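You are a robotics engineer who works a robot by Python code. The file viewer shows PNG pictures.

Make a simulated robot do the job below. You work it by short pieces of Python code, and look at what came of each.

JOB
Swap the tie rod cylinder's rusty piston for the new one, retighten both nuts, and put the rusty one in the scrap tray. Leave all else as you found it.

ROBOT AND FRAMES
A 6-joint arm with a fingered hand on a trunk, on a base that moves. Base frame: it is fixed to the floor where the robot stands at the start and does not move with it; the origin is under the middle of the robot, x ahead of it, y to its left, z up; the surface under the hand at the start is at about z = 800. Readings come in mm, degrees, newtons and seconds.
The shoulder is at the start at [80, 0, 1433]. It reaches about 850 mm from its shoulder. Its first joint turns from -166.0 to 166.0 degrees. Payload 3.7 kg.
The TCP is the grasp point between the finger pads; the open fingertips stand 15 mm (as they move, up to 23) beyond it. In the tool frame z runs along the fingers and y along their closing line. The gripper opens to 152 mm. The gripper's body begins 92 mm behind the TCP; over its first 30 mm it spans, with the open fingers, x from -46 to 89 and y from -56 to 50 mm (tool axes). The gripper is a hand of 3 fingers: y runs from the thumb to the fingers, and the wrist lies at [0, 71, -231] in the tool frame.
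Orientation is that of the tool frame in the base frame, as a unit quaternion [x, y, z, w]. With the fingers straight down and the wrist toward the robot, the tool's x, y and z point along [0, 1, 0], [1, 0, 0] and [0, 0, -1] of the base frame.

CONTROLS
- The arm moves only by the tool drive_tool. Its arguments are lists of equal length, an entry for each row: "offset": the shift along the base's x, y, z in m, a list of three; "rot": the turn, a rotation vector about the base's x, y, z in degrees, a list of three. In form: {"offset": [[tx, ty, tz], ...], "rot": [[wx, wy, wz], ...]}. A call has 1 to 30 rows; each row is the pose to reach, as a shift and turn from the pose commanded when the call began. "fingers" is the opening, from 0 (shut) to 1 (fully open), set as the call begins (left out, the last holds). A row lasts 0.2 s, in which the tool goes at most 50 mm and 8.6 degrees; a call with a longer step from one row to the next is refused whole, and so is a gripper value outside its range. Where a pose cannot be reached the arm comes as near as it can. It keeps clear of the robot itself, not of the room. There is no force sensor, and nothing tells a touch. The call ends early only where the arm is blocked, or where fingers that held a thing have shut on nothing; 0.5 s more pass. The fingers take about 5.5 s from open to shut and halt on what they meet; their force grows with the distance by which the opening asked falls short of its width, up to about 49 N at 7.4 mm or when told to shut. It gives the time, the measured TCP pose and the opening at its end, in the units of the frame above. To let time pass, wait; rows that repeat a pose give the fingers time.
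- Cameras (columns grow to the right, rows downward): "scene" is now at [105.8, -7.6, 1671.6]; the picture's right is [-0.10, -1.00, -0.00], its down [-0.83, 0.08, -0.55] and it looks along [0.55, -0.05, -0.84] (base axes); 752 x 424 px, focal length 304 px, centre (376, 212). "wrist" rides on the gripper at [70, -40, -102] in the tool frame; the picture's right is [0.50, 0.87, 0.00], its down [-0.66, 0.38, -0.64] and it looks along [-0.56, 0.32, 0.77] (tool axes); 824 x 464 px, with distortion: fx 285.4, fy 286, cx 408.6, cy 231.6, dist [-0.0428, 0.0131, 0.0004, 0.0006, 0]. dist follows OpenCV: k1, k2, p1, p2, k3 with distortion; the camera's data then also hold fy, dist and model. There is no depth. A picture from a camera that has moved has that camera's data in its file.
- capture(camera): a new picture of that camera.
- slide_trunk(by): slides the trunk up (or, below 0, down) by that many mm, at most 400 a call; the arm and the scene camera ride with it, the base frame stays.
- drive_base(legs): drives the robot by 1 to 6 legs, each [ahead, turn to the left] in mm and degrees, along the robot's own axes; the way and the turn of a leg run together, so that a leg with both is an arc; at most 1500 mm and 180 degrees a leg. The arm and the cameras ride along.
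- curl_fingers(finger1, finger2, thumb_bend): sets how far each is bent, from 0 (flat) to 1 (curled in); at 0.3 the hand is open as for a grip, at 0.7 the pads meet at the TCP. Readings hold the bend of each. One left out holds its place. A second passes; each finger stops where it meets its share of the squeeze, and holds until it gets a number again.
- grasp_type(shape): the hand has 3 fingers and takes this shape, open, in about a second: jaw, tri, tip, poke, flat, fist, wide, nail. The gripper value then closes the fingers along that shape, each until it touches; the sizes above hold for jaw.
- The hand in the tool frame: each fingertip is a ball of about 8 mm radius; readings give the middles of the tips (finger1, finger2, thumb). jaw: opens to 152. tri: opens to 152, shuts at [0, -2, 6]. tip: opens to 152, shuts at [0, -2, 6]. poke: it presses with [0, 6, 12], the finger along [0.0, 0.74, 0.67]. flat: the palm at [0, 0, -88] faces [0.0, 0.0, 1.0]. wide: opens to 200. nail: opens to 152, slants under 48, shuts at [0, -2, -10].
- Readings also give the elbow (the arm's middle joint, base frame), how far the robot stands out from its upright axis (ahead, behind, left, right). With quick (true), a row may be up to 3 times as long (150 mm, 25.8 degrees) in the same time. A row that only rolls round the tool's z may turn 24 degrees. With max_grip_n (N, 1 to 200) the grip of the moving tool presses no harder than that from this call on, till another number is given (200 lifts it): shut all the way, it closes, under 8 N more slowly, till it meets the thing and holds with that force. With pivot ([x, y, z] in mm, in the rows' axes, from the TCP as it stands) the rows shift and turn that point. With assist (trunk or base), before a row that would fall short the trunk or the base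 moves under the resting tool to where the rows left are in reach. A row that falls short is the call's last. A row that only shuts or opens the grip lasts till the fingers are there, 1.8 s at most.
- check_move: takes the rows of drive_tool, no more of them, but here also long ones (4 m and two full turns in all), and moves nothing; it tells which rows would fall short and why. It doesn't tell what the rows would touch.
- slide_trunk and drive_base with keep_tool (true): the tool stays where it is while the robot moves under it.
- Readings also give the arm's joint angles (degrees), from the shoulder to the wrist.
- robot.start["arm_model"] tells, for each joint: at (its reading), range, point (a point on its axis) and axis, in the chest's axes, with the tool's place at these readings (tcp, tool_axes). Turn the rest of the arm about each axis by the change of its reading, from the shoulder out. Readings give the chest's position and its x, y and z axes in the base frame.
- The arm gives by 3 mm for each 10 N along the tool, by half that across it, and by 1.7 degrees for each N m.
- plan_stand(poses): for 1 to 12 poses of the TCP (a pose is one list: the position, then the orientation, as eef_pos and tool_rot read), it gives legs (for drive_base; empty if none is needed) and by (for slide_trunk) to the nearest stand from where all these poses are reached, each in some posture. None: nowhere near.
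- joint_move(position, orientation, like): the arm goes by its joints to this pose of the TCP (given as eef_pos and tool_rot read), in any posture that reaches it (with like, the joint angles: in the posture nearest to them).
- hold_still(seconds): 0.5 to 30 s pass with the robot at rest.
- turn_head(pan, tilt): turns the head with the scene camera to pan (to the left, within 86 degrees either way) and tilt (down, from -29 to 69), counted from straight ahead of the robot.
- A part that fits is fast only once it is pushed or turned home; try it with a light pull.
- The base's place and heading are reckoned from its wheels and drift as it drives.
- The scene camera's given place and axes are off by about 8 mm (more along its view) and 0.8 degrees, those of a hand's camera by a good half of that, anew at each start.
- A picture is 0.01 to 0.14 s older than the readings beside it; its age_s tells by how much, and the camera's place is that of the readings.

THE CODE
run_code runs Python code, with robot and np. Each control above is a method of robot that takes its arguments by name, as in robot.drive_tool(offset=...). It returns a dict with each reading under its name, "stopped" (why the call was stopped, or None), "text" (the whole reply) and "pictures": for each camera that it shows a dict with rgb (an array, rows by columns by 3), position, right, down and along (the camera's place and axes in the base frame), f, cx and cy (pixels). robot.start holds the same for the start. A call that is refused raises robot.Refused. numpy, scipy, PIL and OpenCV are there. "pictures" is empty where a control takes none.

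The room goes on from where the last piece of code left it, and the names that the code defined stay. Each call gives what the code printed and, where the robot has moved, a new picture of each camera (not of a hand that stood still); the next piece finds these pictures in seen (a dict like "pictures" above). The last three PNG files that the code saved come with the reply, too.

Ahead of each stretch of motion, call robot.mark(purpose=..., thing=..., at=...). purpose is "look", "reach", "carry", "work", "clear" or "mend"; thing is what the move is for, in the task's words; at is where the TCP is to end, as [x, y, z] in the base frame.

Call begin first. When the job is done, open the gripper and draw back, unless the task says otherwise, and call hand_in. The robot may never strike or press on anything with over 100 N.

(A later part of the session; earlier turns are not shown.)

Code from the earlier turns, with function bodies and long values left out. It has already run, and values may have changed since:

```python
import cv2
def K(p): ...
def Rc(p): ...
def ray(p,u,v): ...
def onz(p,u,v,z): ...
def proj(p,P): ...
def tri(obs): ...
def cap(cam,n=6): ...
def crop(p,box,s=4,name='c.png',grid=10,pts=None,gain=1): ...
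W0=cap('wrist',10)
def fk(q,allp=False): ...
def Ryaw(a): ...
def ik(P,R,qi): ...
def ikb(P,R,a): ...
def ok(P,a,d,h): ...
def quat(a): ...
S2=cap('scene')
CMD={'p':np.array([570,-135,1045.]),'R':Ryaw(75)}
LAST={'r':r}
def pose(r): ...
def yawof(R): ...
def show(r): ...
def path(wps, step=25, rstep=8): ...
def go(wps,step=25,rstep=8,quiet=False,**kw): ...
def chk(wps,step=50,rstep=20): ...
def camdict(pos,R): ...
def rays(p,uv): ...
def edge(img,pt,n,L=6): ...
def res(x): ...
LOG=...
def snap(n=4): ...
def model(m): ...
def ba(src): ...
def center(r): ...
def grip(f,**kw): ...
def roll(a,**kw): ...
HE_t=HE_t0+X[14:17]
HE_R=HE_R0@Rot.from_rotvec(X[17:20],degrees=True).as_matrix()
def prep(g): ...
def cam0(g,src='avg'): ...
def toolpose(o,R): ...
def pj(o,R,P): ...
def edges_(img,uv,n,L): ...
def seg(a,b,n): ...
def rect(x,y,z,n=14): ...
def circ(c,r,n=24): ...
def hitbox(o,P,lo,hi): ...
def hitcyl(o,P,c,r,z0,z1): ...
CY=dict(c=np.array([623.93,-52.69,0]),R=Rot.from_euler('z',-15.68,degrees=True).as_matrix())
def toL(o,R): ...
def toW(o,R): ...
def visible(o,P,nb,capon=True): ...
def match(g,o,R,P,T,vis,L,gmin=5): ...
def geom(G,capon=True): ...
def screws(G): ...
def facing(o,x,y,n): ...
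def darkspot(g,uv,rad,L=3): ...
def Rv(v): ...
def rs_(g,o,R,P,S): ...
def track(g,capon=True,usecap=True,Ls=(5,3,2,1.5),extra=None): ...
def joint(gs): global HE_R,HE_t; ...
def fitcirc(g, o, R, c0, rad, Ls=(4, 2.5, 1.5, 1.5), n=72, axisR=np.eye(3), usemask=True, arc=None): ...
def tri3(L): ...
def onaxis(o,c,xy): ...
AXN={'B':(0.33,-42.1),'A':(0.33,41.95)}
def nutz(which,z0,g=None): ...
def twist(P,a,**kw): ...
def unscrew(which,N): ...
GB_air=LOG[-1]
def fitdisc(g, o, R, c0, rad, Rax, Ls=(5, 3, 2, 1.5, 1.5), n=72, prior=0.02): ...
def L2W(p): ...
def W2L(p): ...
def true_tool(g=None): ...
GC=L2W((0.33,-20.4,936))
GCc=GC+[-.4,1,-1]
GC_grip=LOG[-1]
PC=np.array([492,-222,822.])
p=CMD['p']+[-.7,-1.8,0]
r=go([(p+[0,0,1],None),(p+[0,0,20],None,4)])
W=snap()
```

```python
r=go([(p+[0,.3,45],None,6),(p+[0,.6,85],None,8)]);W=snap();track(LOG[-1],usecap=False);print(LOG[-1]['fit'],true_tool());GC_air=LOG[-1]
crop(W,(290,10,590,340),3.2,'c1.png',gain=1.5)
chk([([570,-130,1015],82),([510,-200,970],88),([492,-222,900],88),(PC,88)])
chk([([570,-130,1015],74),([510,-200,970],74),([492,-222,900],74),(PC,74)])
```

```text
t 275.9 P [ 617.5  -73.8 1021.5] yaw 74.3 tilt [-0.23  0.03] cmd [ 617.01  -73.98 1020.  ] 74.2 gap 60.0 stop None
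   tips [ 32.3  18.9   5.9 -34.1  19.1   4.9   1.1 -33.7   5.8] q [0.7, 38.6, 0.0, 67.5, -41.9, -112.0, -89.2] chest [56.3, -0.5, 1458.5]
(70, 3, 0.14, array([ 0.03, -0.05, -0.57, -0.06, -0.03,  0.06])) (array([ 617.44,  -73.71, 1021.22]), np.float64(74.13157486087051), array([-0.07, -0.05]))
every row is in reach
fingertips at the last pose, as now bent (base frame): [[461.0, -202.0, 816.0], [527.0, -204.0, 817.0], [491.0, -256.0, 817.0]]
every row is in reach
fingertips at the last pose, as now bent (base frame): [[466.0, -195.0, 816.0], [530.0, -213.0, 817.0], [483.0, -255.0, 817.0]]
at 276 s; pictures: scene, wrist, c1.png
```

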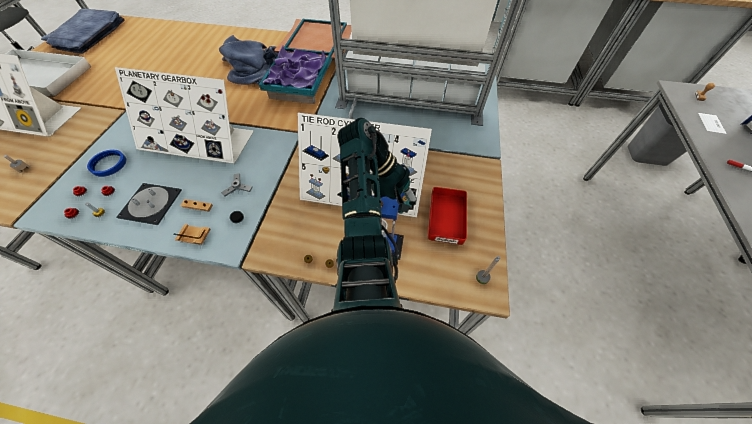

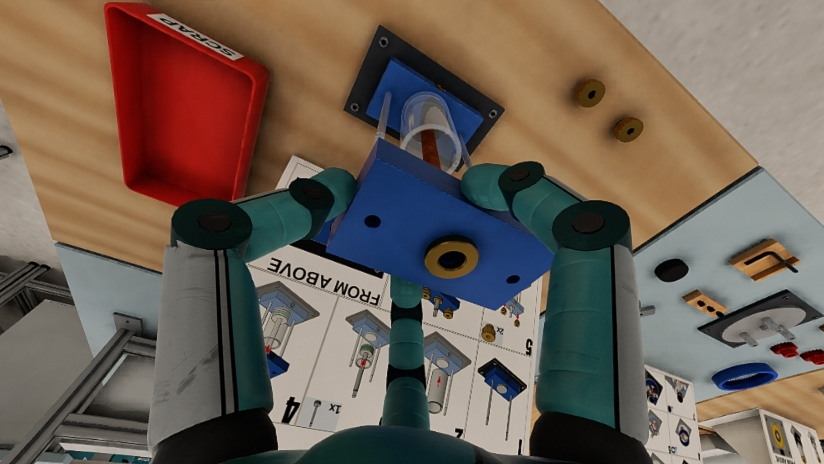

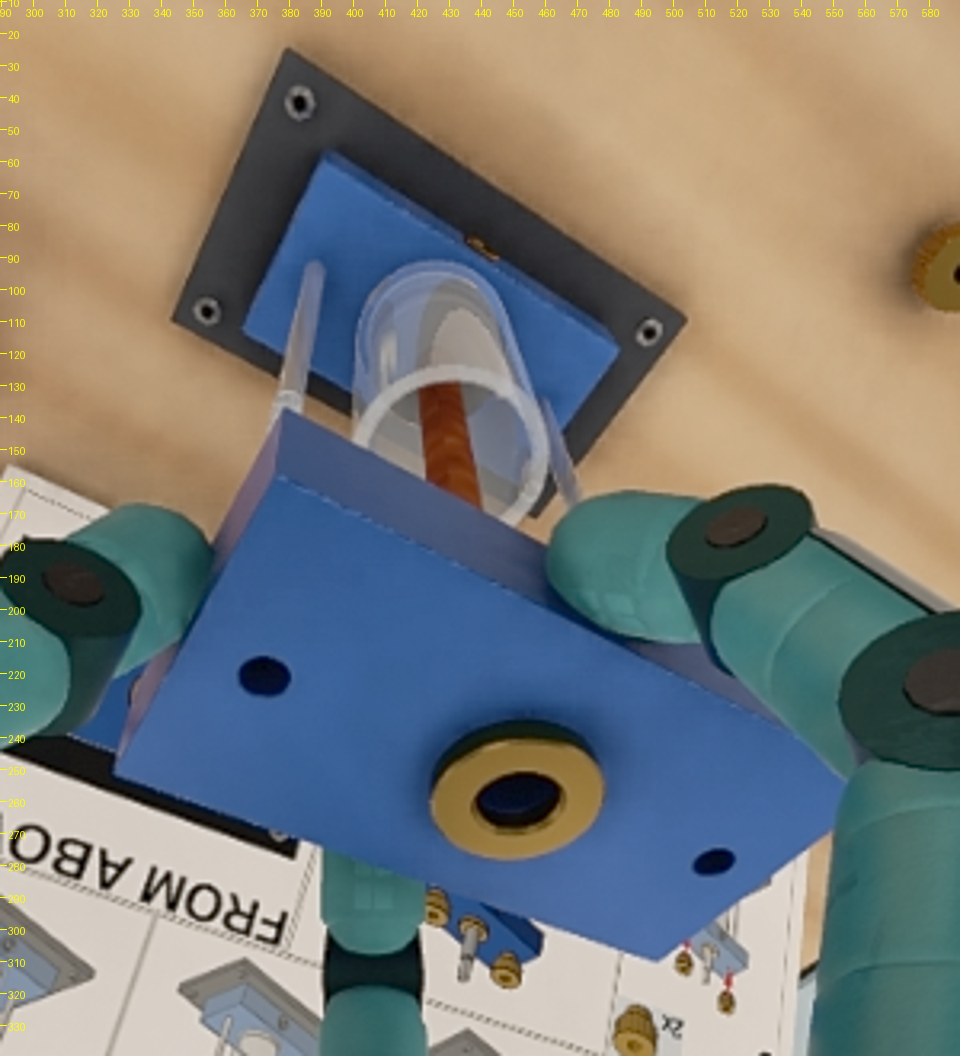

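```python
r=go([([570,-130,1018],82),([515,-195,985],82),([494,-220,920],78),([492,-222,870],76),([492,-222,830],76,20),([492,-222,817],76,3.3)],step=30)
W=snap();print(toolpose(*cam0(LOG[-1]))[0])
```

```text
t 280.0 P [ 492.9 -221.   819.9] yaw 76.0 tilt [ 0.23 -0.03] cmd [ 492. -222.  817.] 76.0 gap 59.3 stop None
   tips [ 32.3  18.9   5.9 -33.   18.6   5.2   0.1 -34.5   4.5] q [22.2, 22.5, 0.0, 51.3, -41.8, -72.4, -85.4] chest [54.3, 0.1, 1458.5]
[ 492.89 -221.58  819.96]
at 280 s; pictures: scene, wrist
```

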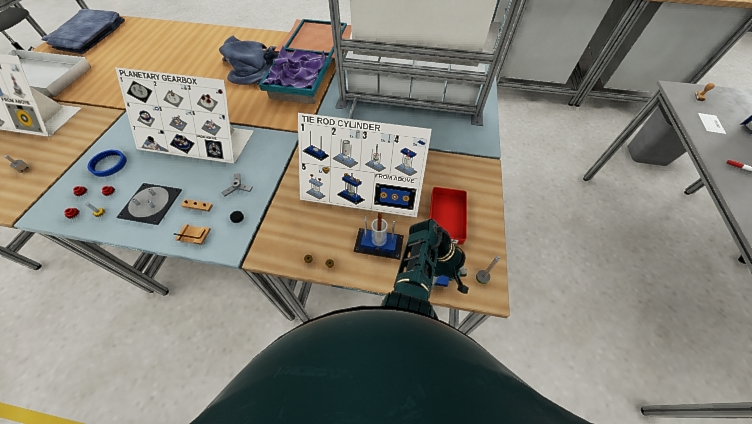

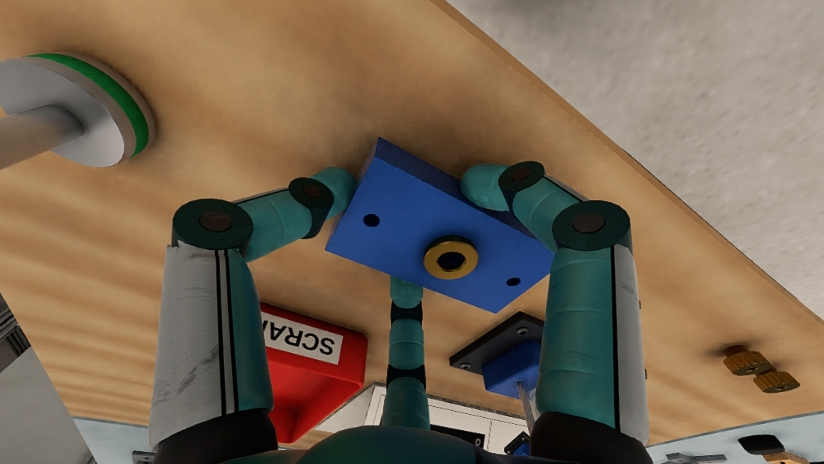

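```python
robot.mark(purpose="clear",thing="top cap",at=[492,-222,870])
r=grip(.58);W=snap();GC_tab=prep(LOG[-1])
r=go([([492,-222,865],77,16)]);W=snap();GC_tab2=prep(LOG[-1])
GP=L2W((0.2,0,961))
robot.mark(purpose="reach",thing="rusty piston",at=GP.tolist())
r=go([([510,-200,960],85),([565,-130,1015],96),(GP+[0,0,55],104.4,20)],step=32,fingers=.2)
W=snap();track(LOG[-1],capon=False);print(LOG[-1]['fit'],true_tool());GP1=LOG[-1]
crop(W,(320,20,520,240),5,'c1.png',gain=1.5)
crop(GC_tab2['W'],(0,0,600,330),2,'c2.png',gain=1.5,grid=20)
```

```text
grip 0.58 t 281.5 gap 88.1 ctr [0.49 0.46 6.03] 52.4 P [492.0, -221.6, 816.3] chest [56.4, 0.8, 1457.7]
t 282.5 P [ 491.5 -221.9  866.2] yaw 76.8 tilt [ 0.1  -0.13] cmd [ 492. -222.  865.] 77.0 gap 88.1 stop None
   tips [ 46.2  26.    5.8 -45.1  26.2   6.7   0.4 -51.9   5.6] q [22.2, 18.8, 0.0, 67.9, -40.0, -81.4, -94.7] chest [56.2, 0.8, 1457.7]
t 285.6 P [ 624.3  -53.4 1014.9] yaw 104.1 tilt [-0.34 -0.04] cmd [ 623.46  -54.09 1016.  ] 104.4 gap 30.1 stop None
   tips [ 19.8  11.5   5.8 -19.6  11.7   5.1   0.5 -22.9   6.4] q [-1.9, 32.9, 0.0, 76.8, -39.5, -97.6, -112.2] chest [56.5, 1.3, 1457.7]
(84, 3, 0.17, array([ 0.76, -1.06, -0.19, -0.05,  0.03, -0.05])) (array([ 625.22,  -53.6 , 1014.9 ]), np.float64(104.14728344304028), array([-0.36, -0.17]))
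at 286 s; pictures: scene, wrist, c1.png, c2.png
```

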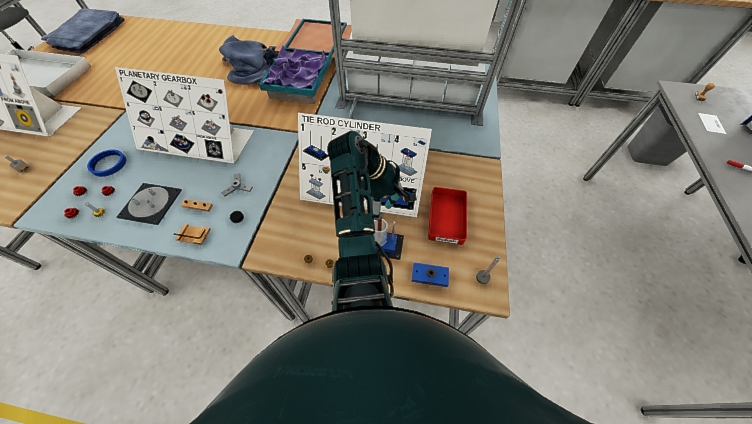

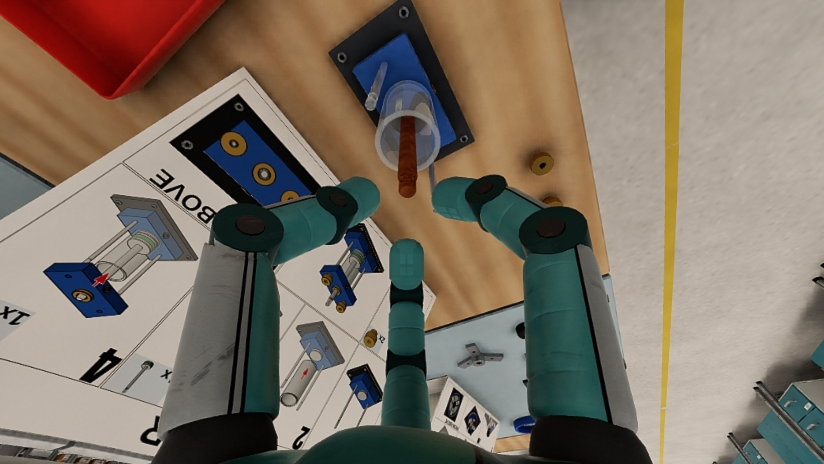

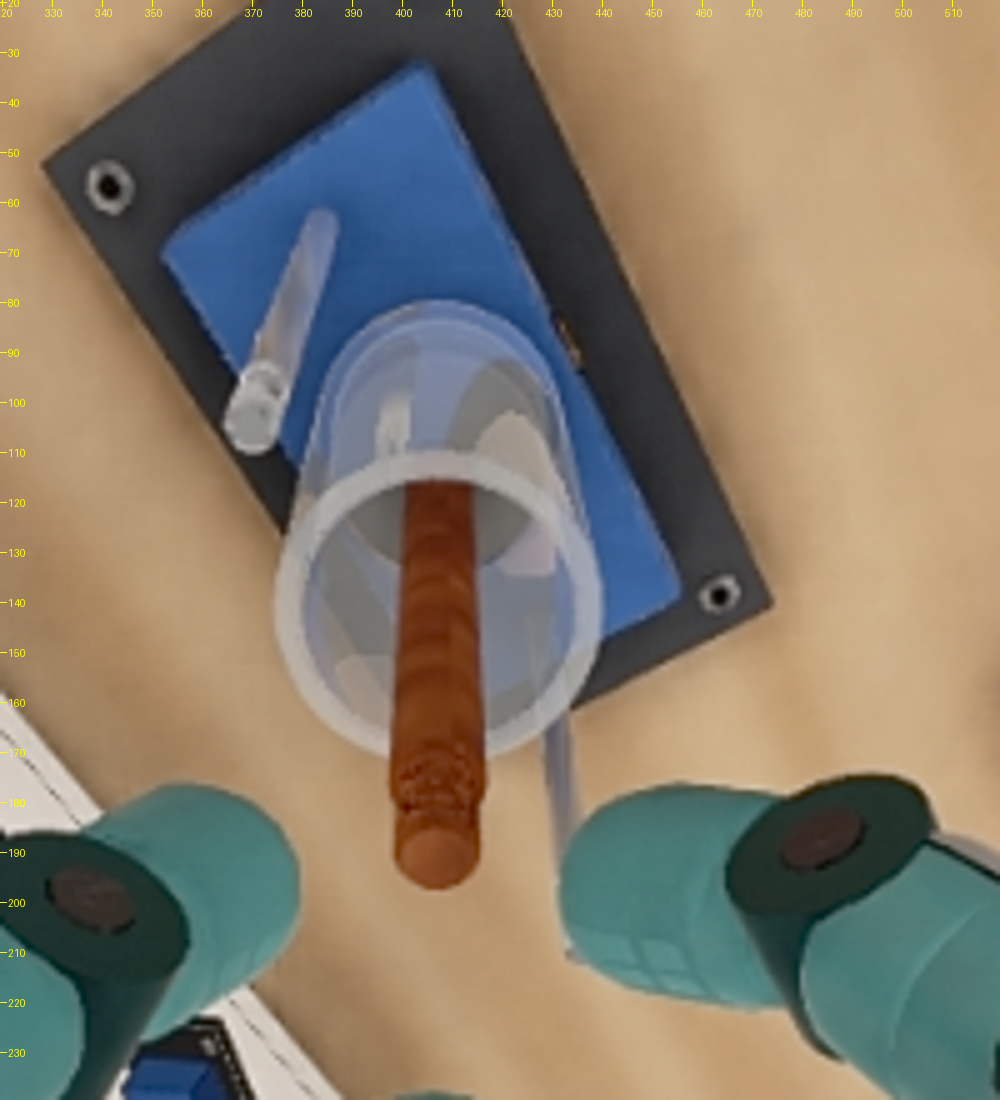

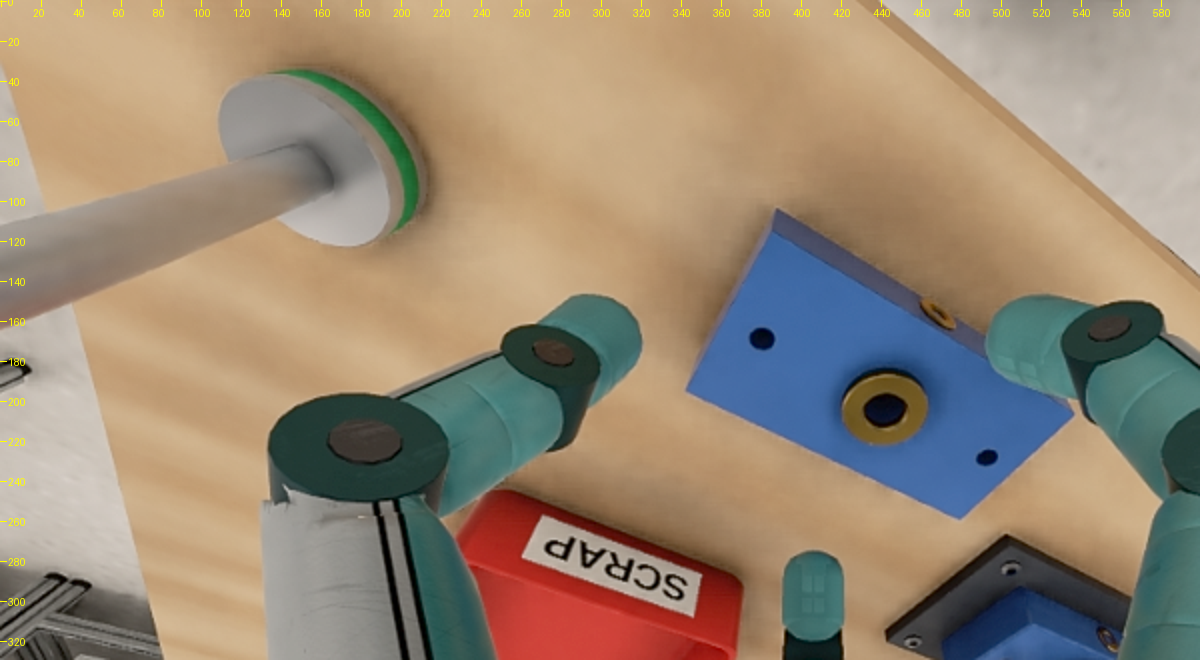

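```python
def onplane(o,c,z): return o+(c-o)*(z-o[2])/(c[2]-o[2])
def camW(g):
    o,R=toW(*g['cam']) if 'cam' in g else cam0(g); return camdict(o,R)
def camL(g): return camdict(*g['cam'])
o,R=GP1['cam']
for rad in (24,20.3):
    c,rr,pp=fitcirc(GP1,o,R,(0.2,0,918.6),rad,Ls=(2,1.5,1.5)); print(onplane(o,c,918.6),onaxis(o,c,(0.25,0)),rr)
cl=camL(GP1)
print('rod top',onaxis(o,o+ray(cl,406.5,191)*100,(0.25,0)),'shoulder',onaxis(o,o+ray(cl,406.5,176)*100,(0.25,0)),'tie B',onaxis(o,o+ray(cl,369.3,105.8)*100,AXN['B']))
g=GB_air;print('tie B',onaxis(g['cam'][0],g['cam'][0]+ray(camL(g),406.3,170.5)*100,AXN['B']))
g=GC_grip;print('tie B',onaxis(g['cam'][0],g['cam'][0]+ray(camL(g),363,237)*100,AXN['B']),'tie A',onaxis(g['cam'][0],g['cam'][0]+ray(camL(g),516.5,298)*100,AXN['A']),'shoulder',onaxis(g['cam'][0],g['cam'][0]+ray(camL(g),452.5,302)*100,(0.25,0)))
c2,c3=camW(LOG[0]),camW(LOG[1])
for z in (830,835,840):
    print(z,[onz(c3,*uv,z)[:2] for uv in [(136,20),(280,90),(149,197)]],[onz(c2,*uv,z)[:2] for uv in [(212,76),(326,130),(282,243)]])
print([onz(S2,*uv,800)[:2] for uv in [(428,239),(464,245)]])
print('new piston',onz(camW(GC_tab2),151,80,812),onz(camW(LOG[9]),49,94,812))
```

```text
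[  0.64  -0.1  918.6 ] [  0.58  -0.19 918.85] 23.753833911285103
[  0.5   -0.37 918.6 ] [  0.6   -0.2  918.13] 19.83204635491803
rod top [  1.04  -0.46 983.55] shoulder [  1.05  -0.47 966.85] tie B [  0.36 -42.15 954.01]
tie B [  0.47 -42.2  951.94]
tie B [  0.17 -41.57 951.13] tie A [  0.12  42.1  950.29] shoulder [  0.19   0.07 967.53]
830 [array([ 596.76, -333.6 ]), array([ 627.12, -217.06]), array([ 790.68, -385.8 ])] [array([ 600.76, -333.61]), array([ 627.62, -215.69]), array([ 821.08, -266.19])]
835 [array([ 595.61, -329.82]), array([ 625.44, -215.29]), array([ 786.2 , -381.13])] [array([ 598.97, -330.83]), array([ 625.4 , -214.78]), array([ 815.81, -264.48])]
840 [array([ 594.45, -326.04]), array([ 623.77, -213.51]), array([ 781.71, -376.45])] [array([ 597.18, -328.05]), array([ 623.18, -213.86]), array([ 810.54, -262.76])]
[array([ 624.51, -226.61]), array([ 590.98, -340.48])]
new piston [ 479.14 -362.02  812.  ] [ 476.55 -361.4   812.  ]
at 286 s; pictures: none, as the robot has not moved
```

```python
GPc=GP+[-.6,-.1,0]
chk([(GPc,104.4),(GPc+[0,0,130],104.4),([640,-180,1085],115),([656,-280,1020],125),([656,-280,928],125)])
r=go([(GPc,104.4)],step=12,fingers=.16);W=snap();track(LOG[-1],capon=False);print(LOG[-1]['fit'],true_tool());GP2=LOG[-1]
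r=grip(0,max_grip_n=20);W=snap();track(LOG[-1],capon=False);print(LOG[-1]['fit'],true_tool());GP3=LOG[-1]
crop(W,(320,40,520,300),4,'c1.png',gain=1.5)
```

```text
every row is in reach
fingertips at the last pose, as now bent (base frame): [[633.0, -282.0, 922.0], [666.0, -259.0, 922.0], [669.0, -299.0, 922.0]]
t 287.0 P [624.5 -53.1 962.8] yaw 104.3 tilt [-0.21 -0.14] cmd [622.86 -54.19 961.  ] 104.4 gap 24.6 stop None
   tips [ 18.    9.6   6.1 -18.4  10.4   5.9   0.2 -20.5   6.1] q [-1.9, 31.5, 0.0, 67.6, -39.0, -89.4, -105.5] chest [56.2, 0.9, 1457.7]
(80, 3, 0.16, array([ 0.39, -1.  , -0.65,  0.03,  0.02, -0.04])) (array([624.01, -53.7 , 962.34]), np.float64(104.14973585611075), array([-0.19, -0.04]))
grip 0 t 288.9 gap 8.0 ctr [-0.11  1.07  4.6 ] 11.1 P [623.6, -53.2, 961.9] chest [56.7, 0.9, 1457.7]
(79, 3, 0.14, array([ 1.03, -1.12,  0.43,  0.03,  0.02, -0.05])) (array([624.08, -54.74, 962.85]), np.float64(104.08201432952691), array([-0.12, -0.05]))
at 289 s; pictures: scene, wrist, c1.png
```

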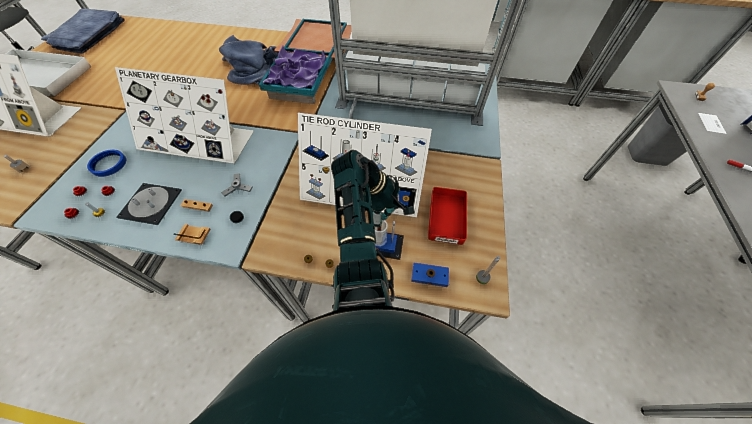

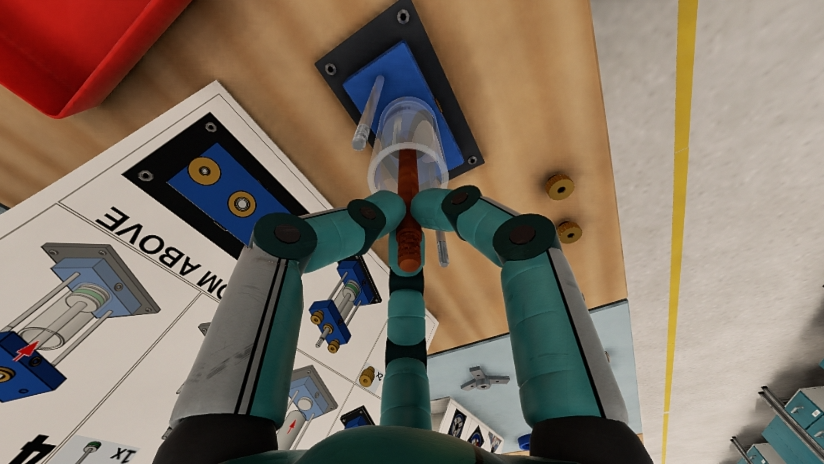

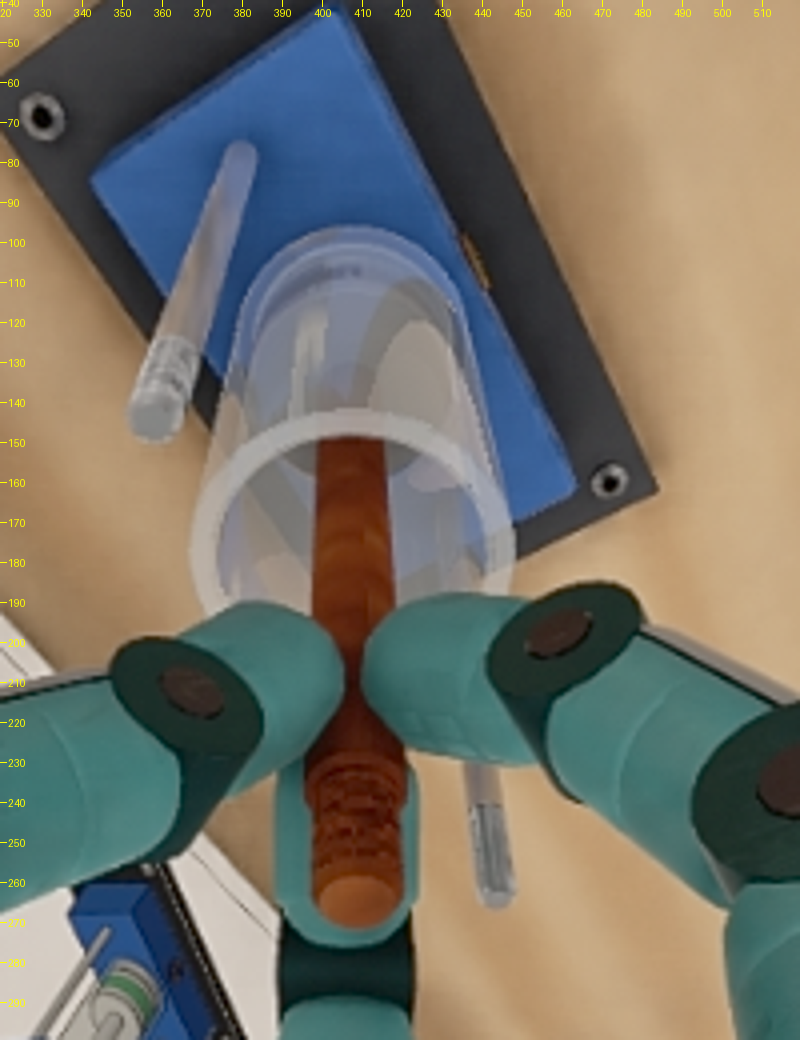

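```python
robot.mark(purpose="carry",thing="rusty piston",at=[656,-280,930])
r=go([(GPc+[0,0,8],None,4),(GPc+[0,0,45],None,8)]);W=snap();track(LOG[-1],capon=False);print(LOG[-1]['fit'],true_tool())
def barrel(g=None):
    g=LOG[-1] if g is None else g; o,R=g['cam']
    c,rr,pp=fitcirc(g,o,R,(0.4,0,918.6),23.75,Ls=(2.5,1.5,1.5)); return onplane(o,c,918.6),round(rr,2)
print(barrel(GP2),barrel(GP3),barrel())
crop(W,(320,40,520,300),4,'c1.png',gain=1.5)
```

```text
t 291.4 P [ 621.1  -54.1 1006.1] yaw 104.3 tilt [-0.21 -0.14] cmd [ 622.86  -54.19 1006.  ] 104.4 gap 8.0 stop None
   tips [  9.6   6.4   5.   -9.7   6.6   4.9   0.2 -10.    3.9] q [-1.9, 32.0, 0.0, 76.5, -39.3, -96.7, -111.4] chest [56.7, 0.9, 1457.7]
(78, 3, 0.11, array([ 0.36,  0.2 , -0.36,  0.03,  0.04, -0.04])) (array([ 622.02,  -53.51, 1006.46]), np.float64(104.06242026000639), array([-0.19, -0.18]))
(array([  0.46,  -0.32, 918.6 ]), np.float64(23.78)) (array([  0.36,  -0.55, 918.6 ]), np.float64(23.74)) (array([  0.37,  -0.21, 918.6 ]), np.float64(23.78))
at 291 s; pictures: scene, wrist, c1.png
```

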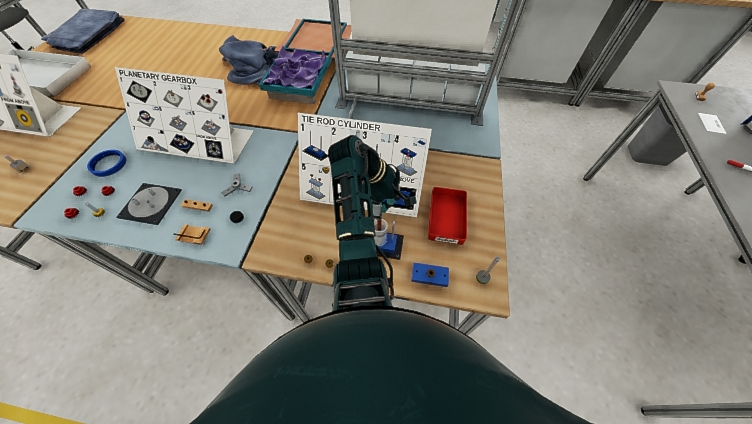

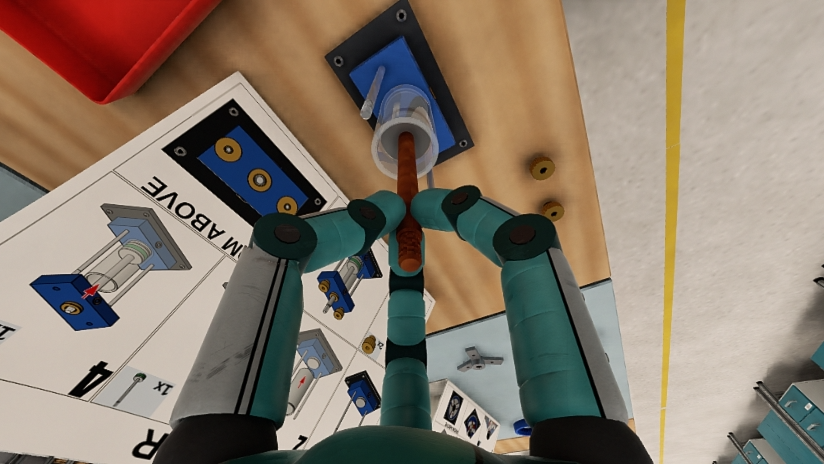

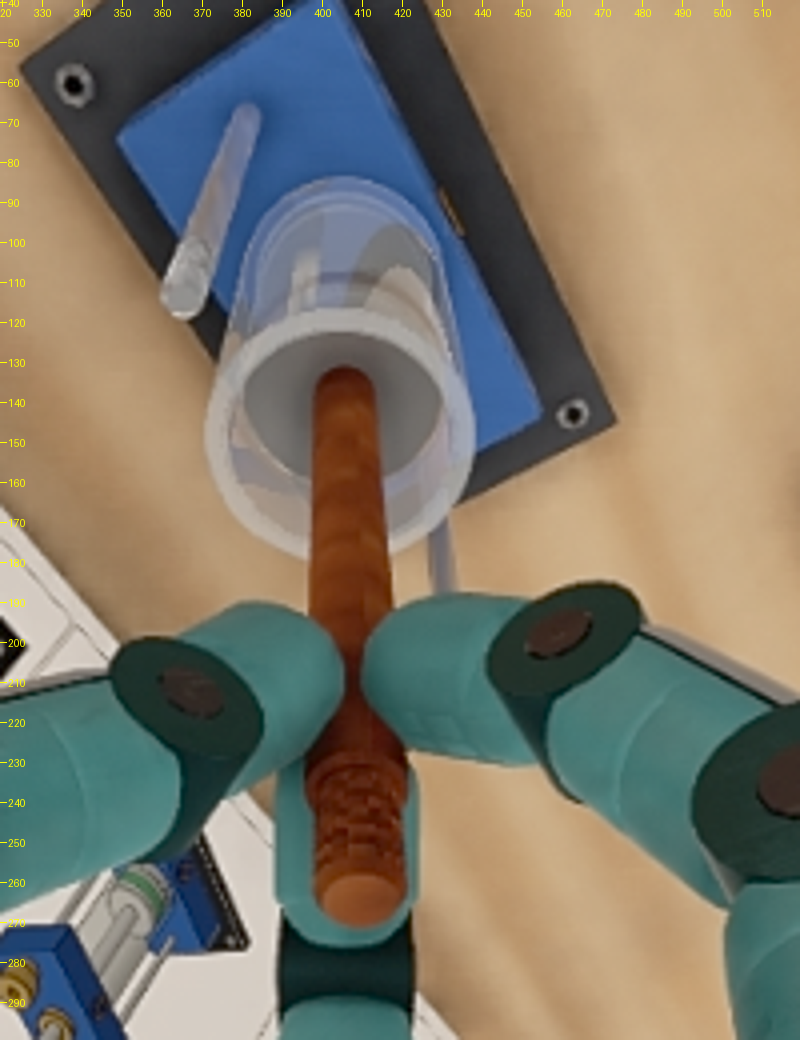

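```python
r=go([(GPc+[.8,-.3,95],None,8.5),(GPc+[.8,-.3,135],None,14)]);W=snap()
exP=lambda o,P:hitcyl(o,P,(0,0),24,CMD['p'][2]-135,CMD['p'][2]-110)
track(LOG[-1],capon=False,extra=exP);print(LOG[-1]['fit'],true_tool());GP4=LOG[-1]
crop(W,(340,30,480,190),6,'c1.png',gain=1.5)
crop(seen['scene'],(340,150,520,300),6,'c2.png',gain=1.3)
print('new piston top',onaxis(*(lambda c:(c['position'],c['position']+100*ray(c,372.7,140.2)))(camdict(*cam0(dict(W=W0,r=robot.start)))),(478.5,-362)))
```

```text
t 293.7 P [ 622.6  -53.3 1094.8] yaw 104.3 tilt [-0.21 -0.14] cmd [ 623.66  -54.49 1096.  ] 104.4 gap 8.6 stop None
   tips [  9.6   6.4   5.   -9.7   6.6   4.9   0.2 -10.    3.9] q [-1.9, 37.4, 0.0, 87.0, -41.7, -108.7, -121.9] chest [56.6, 0.8, 1457.7]
(84, 3, 0.16, array([ 1.4 , -0.17, -0.11, -0.03, -0.01, -0.03])) (array([ 623.66,  -54.21, 1095.45]), np.float64(104.08355432475851), array([-0.22, -0.05]))
new piston top [ 480.73 -361.49  939.32]
at 294 s; pictures: scene, wrist, c1.png, c2.png
```

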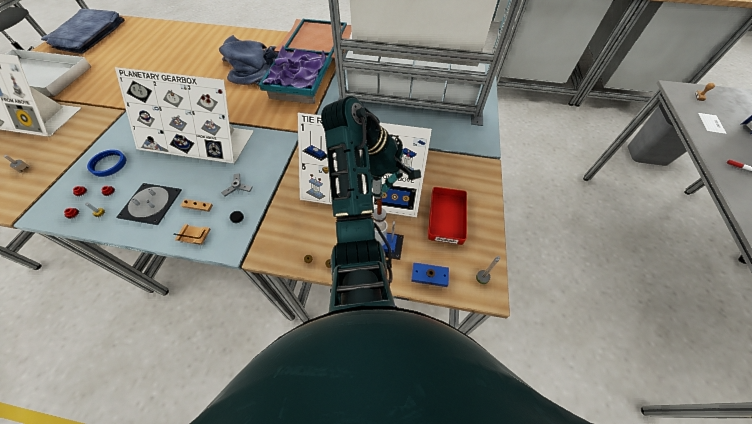

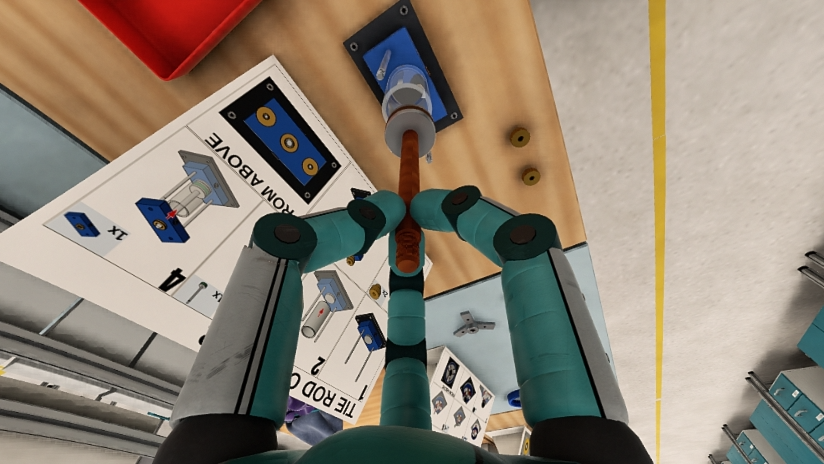

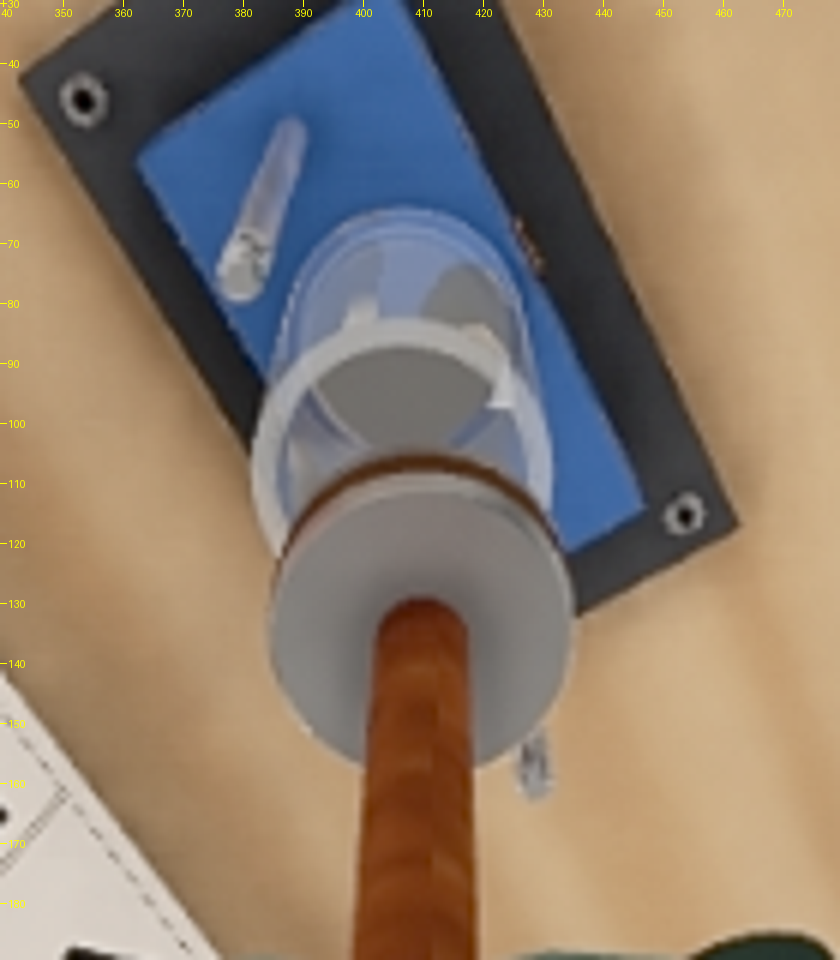

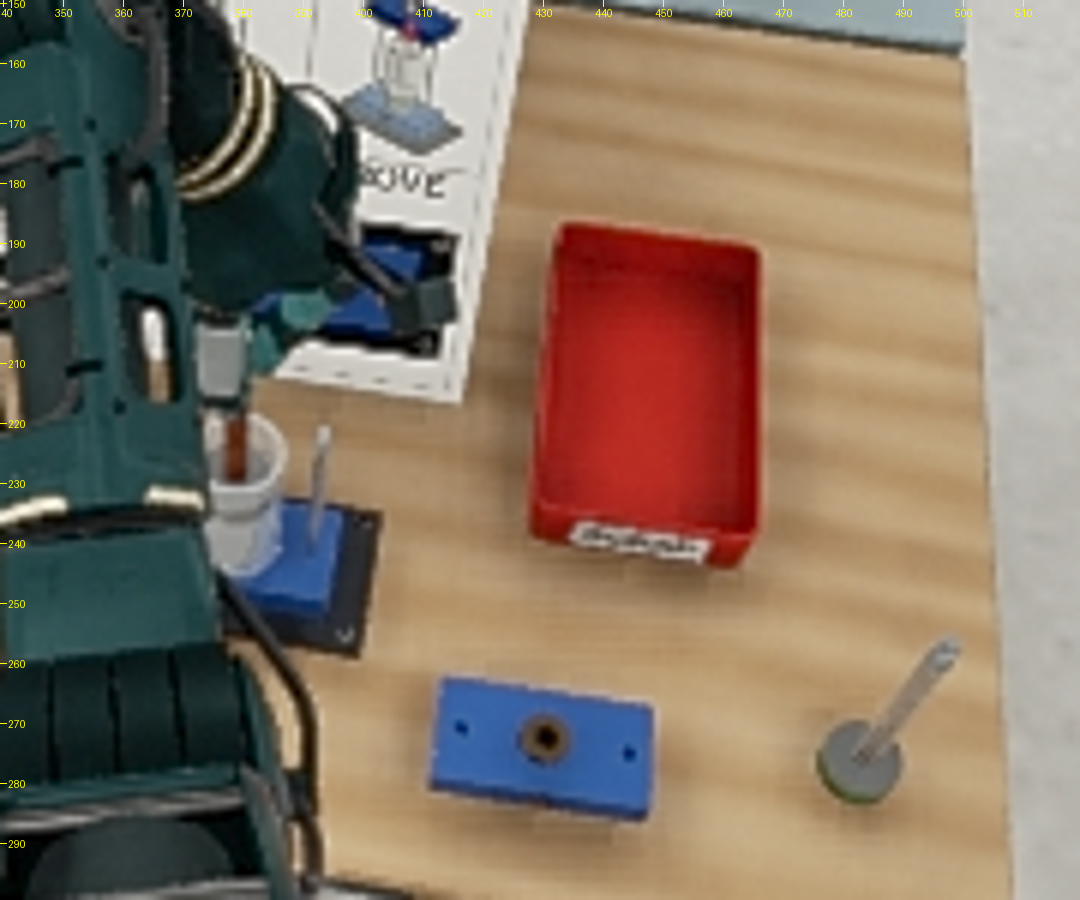

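```python
ct=camdict(HE_t,HE_R)
def headfit(g,z0=112,rad=19.6,uv=None):
    prep(g); c0=np.array([0,0,z0]) if uv is None else onz(ct,*uv,z0)
    c,rr,pp=fitcirc(g,HE_t,HE_R,c0,rad,Ls=(3,2,1.5,1.5),usemask=False)
    return c,rr,pp
c,rr,pp=headfit(GP4,uv=(409.7,134.5));print(c,rr,HE_t+(c-HE_t)*19.6/rr)
# new piston from three views
cs=[camdict(*cam0(dict(W=W0,r=robot.start))),camW(GC_tab2),camW(GC_tab)]
crop(GC_tab['W'],(0,30,200,190),5,'c1.png',gain=1.5);crop(GC_tab2['W'],(90,20,230,140),7,'c2.png',gain=1.5)
L=[]
for g in (GC_tab,GC_tab2,prep(dict(W=W0,r=robot.start)),LOG[9]):
    o,R=cam0(g);c,rr,pp=fitcirc(g,o,R,(478,-358,816),19.6,Ls=(8,5,3,1.5),usemask=False,arc=lambda d:d>-.3);L.append((o,c));print(c,rr,o+(c-o)*19.6/rr)
print(tri3(L))
Sx=seen['scene'];print(tri([(Sx,497.5,257.5),(cs[0],372.7,140.2)]),tri([(Sx,483,275.5),(cs[0],383.5,96)]))
```

```text
[  2.     1.19 111.84] 19.784019859821314 [  2.67   0.78 109.85]
[ 478.31 -357.93  816.27] 18.590697176580033 [ 482.08 -364.11  810.72]
[ 479.   -357.72  816.88] 18.71615852236218 [ 482.26 -362.98  809.76]
[ 479.54 -357.44  816.25] 19.253239676012292 [ 479.95 -359.24  809.62]
[ 479.76 -355.74  816.68] 18.933446006716142 [ 477.98 -366.12  808.16]
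(array([ 479.34, -358.23,  815.35]), [0.76, 0.55, 0.6, 0.56])
(array([ 480.79, -367.92,  933.99]), [array([-1.53,  0.13]), array([-2.45,  3.53])]) (array([ 477.88, -361.29,  815.64]), [array([-1.63, -0.37]), array([-3.06,  2.48])])
at 294 s; pictures: c1.png, c2.png
```

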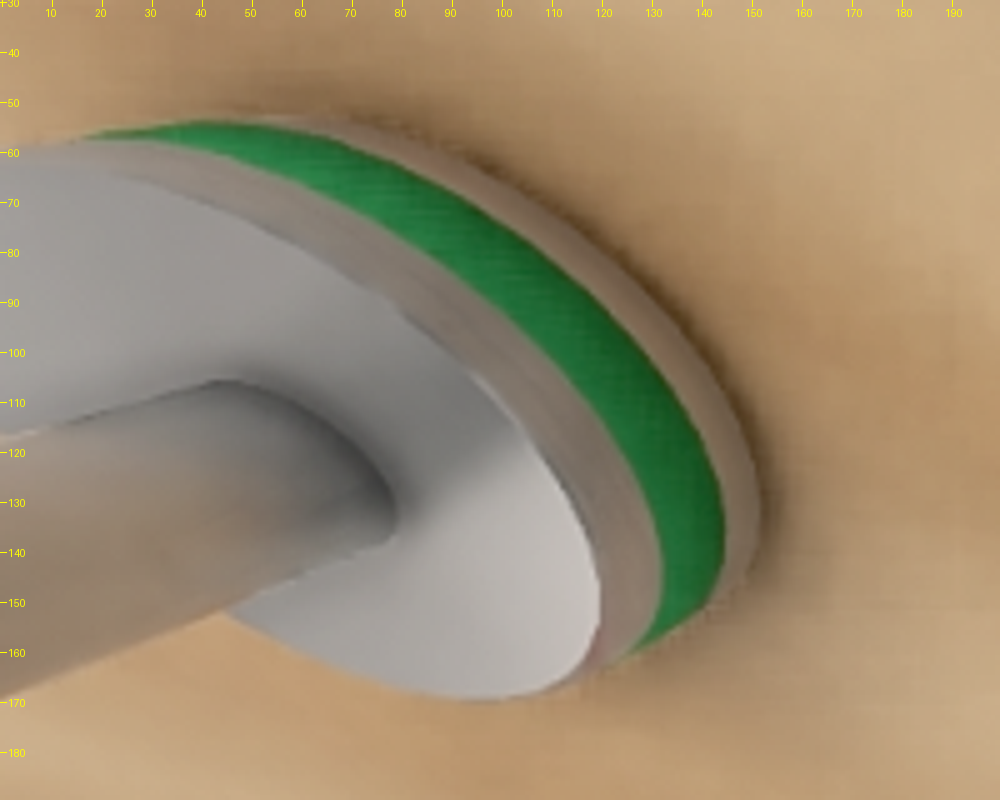

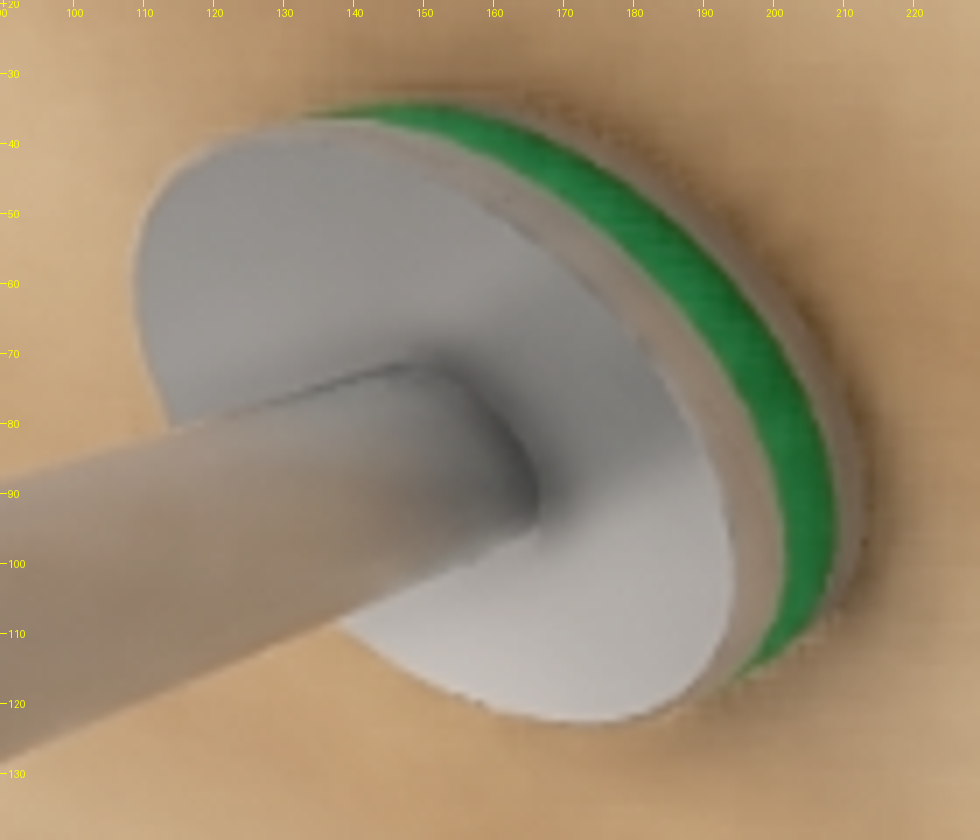

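```python
r=go([([630,-120,1095],110),([645,-220,1060],120),([657,-280,1010],126),([657,-283,945],126,22),([657,-283,930],126,4)],step=28)
W=snap();print(toolpose(*cam0(LOG[-1]))[0]);print(headfit(LOG[-1],uv=(409.7,134.5))[:2])
crop(W,(320,60,500,290),4,'c1.png',gain=1.5)
```

```text
t 297.6 P [ 655.5 -282.4  929.8] yaw 126.1 tilt [0. 0.] cmd [ 657. -283.  930.] 126.0 gap 8.2 stop None
   tips [  9.6   6.4   5.   -9.7   6.6   4.9   0.2 -10.    3.9] q [25.2, 54.2, 0.0, 15.0, -30.9, -36.9, -131.6] chest [56.7, 0.7, 1457.8]
[ 655.61 -281.96  930.04]
(array([  1.53,   0.7 , 111.7 ]), np.float64(19.802543686665686))
at 298 s; pictures: scene, wrist, c1.png
```

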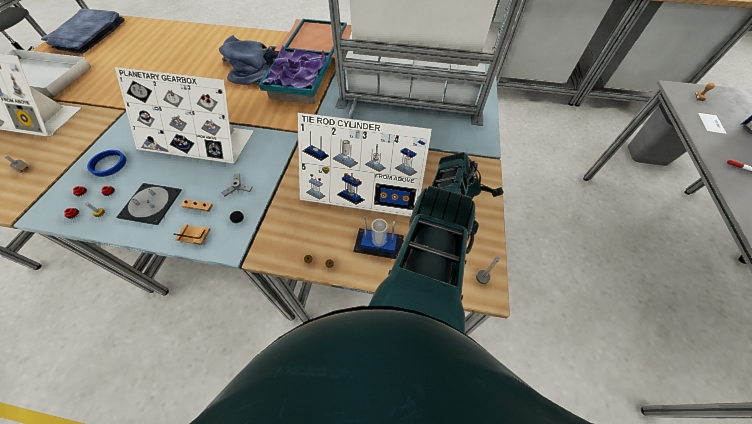

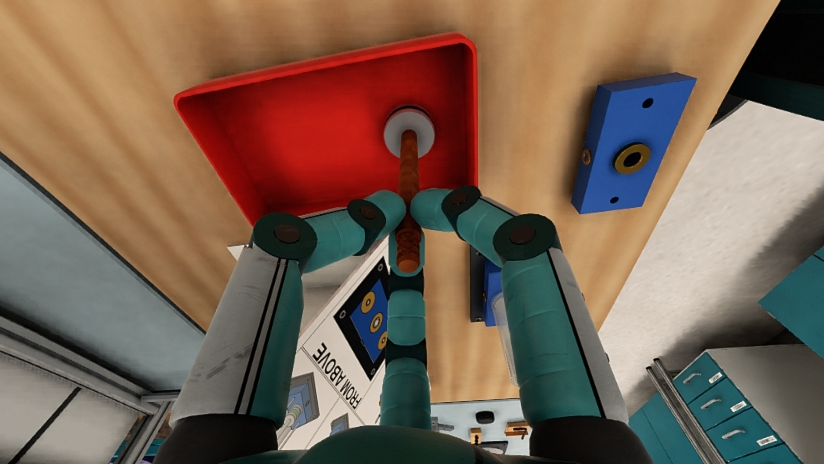

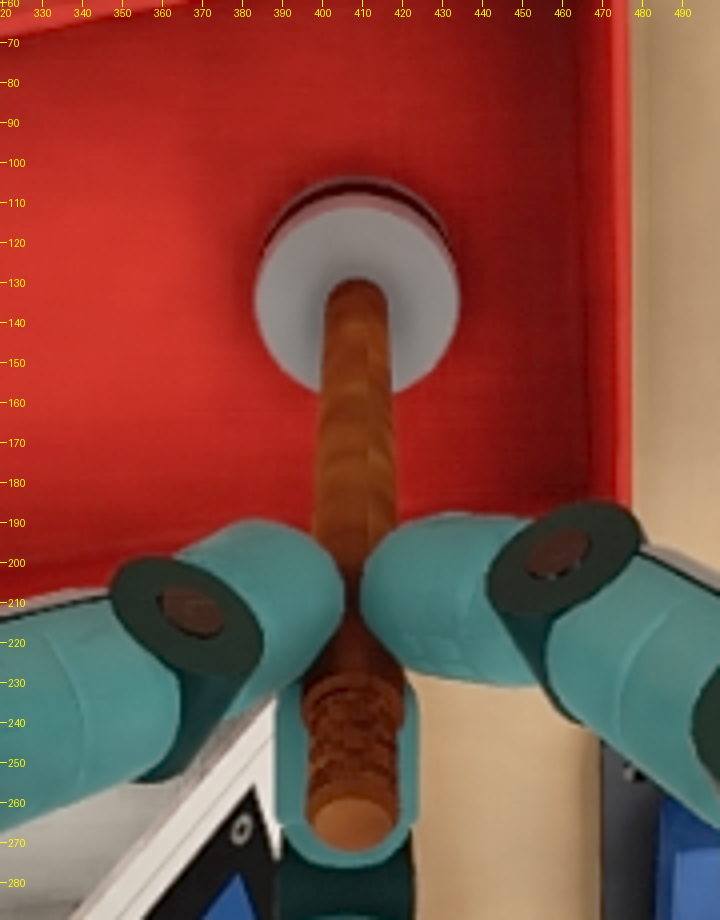

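```python
r=robot.slide_trunk(by=-4);LAST['r']=r;CMD['p']=CMD['p']+[0,0,-4];show(r)
W=snap();print(toolpose(*cam0(LOG[-1]))[0]);print(headfit(LOG[-1],uv=(409.7,134.5))[:2])
def shift(g0,g1,box):
    a=[cv2.cvtColor(g['W']['rgb'],cv2.COLOR_RGB2GRAY).astype(np.float32) for g in (g0,g1)]
    M=np.array([[1,0,box[0]],[0,1,box[1]]],np.float32)
    cc,M=cv2.findTransformECC(a[0][box[1]:box[3],box[0]:box[2]],a[1],M,cv2.MOTION_TRANSLATION,(3,100,1e-6),None,3); return M[:,2]-box[:2]
print('cap',shift(LOG[-2],LOG[-1],(610,135,655,180)),'head',shift(LOG[-2],LOG[-1],(380,100,440,160)),'top',shift(LOG[-2],LOG[-1],(392,235,425,278)))
o,R=cam0(LOG[-1]);print(pj(o,R,[497,-202,827])-pj(o+[0,0,4],R,[497,-202,827]))
```

```text
t 298.2 P [ 656.7 -282.2  929.1] yaw 126.0 tilt [ 0.29 -0.15] cmd [ 657. -283.  926.] 126.0 gap 8.6 stop None
   tips [  9.6   6.4   5.   -9.7   6.6   4.9   0.2 -10.    3.9] q [25.2, 54.3, 0.0, 15.3, -30.7, -37.2, -131.9] chest [52.9, -0.0, 1454.5]
[ 656.29 -282.72  929.21]
(array([  1.09,   1.18, 111.18]), np.float64(19.717653442777923))
cap [1.56 1.28] head [0.23 1.14] top [-0.12  0.1 ]
[[3.08 2.25]]
at 298 s; pictures: scene, wrist
```

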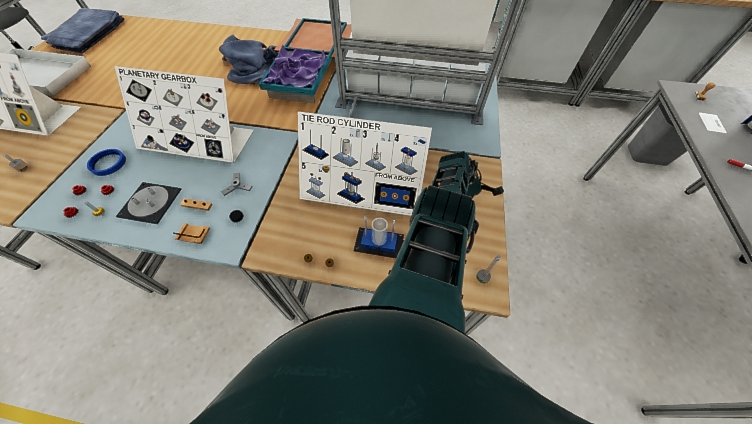

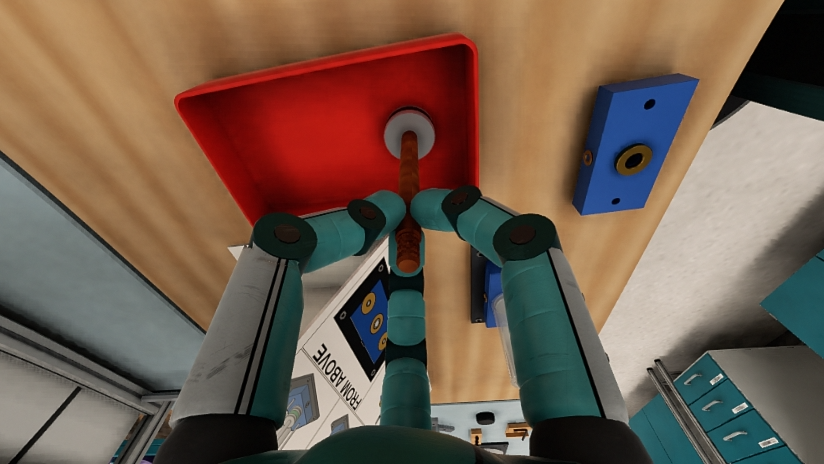

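```python
robot.mark(purpose="clear",thing="rusty piston",at=[657,-283,990])
r=grip(.22);W=snap()
NP_=np.array([479.5,-359.5,926.])
chk([([657,-283,990],125),([560,-335,1000],112),(NP_+[0,0,60],104.4),(NP_,104.4)],step=20)
r=go([([657,-283,990],125,13)]);W=snap()
```

```text
grip 0.22 t 299.5 gap 33.3 ctr [-0.33  0.29  5.57] 24.5 P [657.3, -283.1, 924.9] chest [56.5, -0.7, 1453.4]
every row is in reach
fingertips at the last pose, as now bent (base frame): [[456.0, -353.0, 920.0], [497.0, -342.0, 921.0], [485.0, -383.0, 920.0]]
t 300.9 P [ 655.4 -284.7  991.2] yaw 124.9 tilt [0.11 0.03] cmd [ 657. -283.  990.] 125.0 gap 33.7 stop None
   tips [ 21.6  11.2   5.2 -21.9  11.9   5.9   0.2 -24.2   5.8] q [25.2, 44.8, 0.0, 49.5, -21.7, -60.0, -145.0] chest [56.1, -0.3, 1453.4]
at 301 s; pictures: scene, wrist
```

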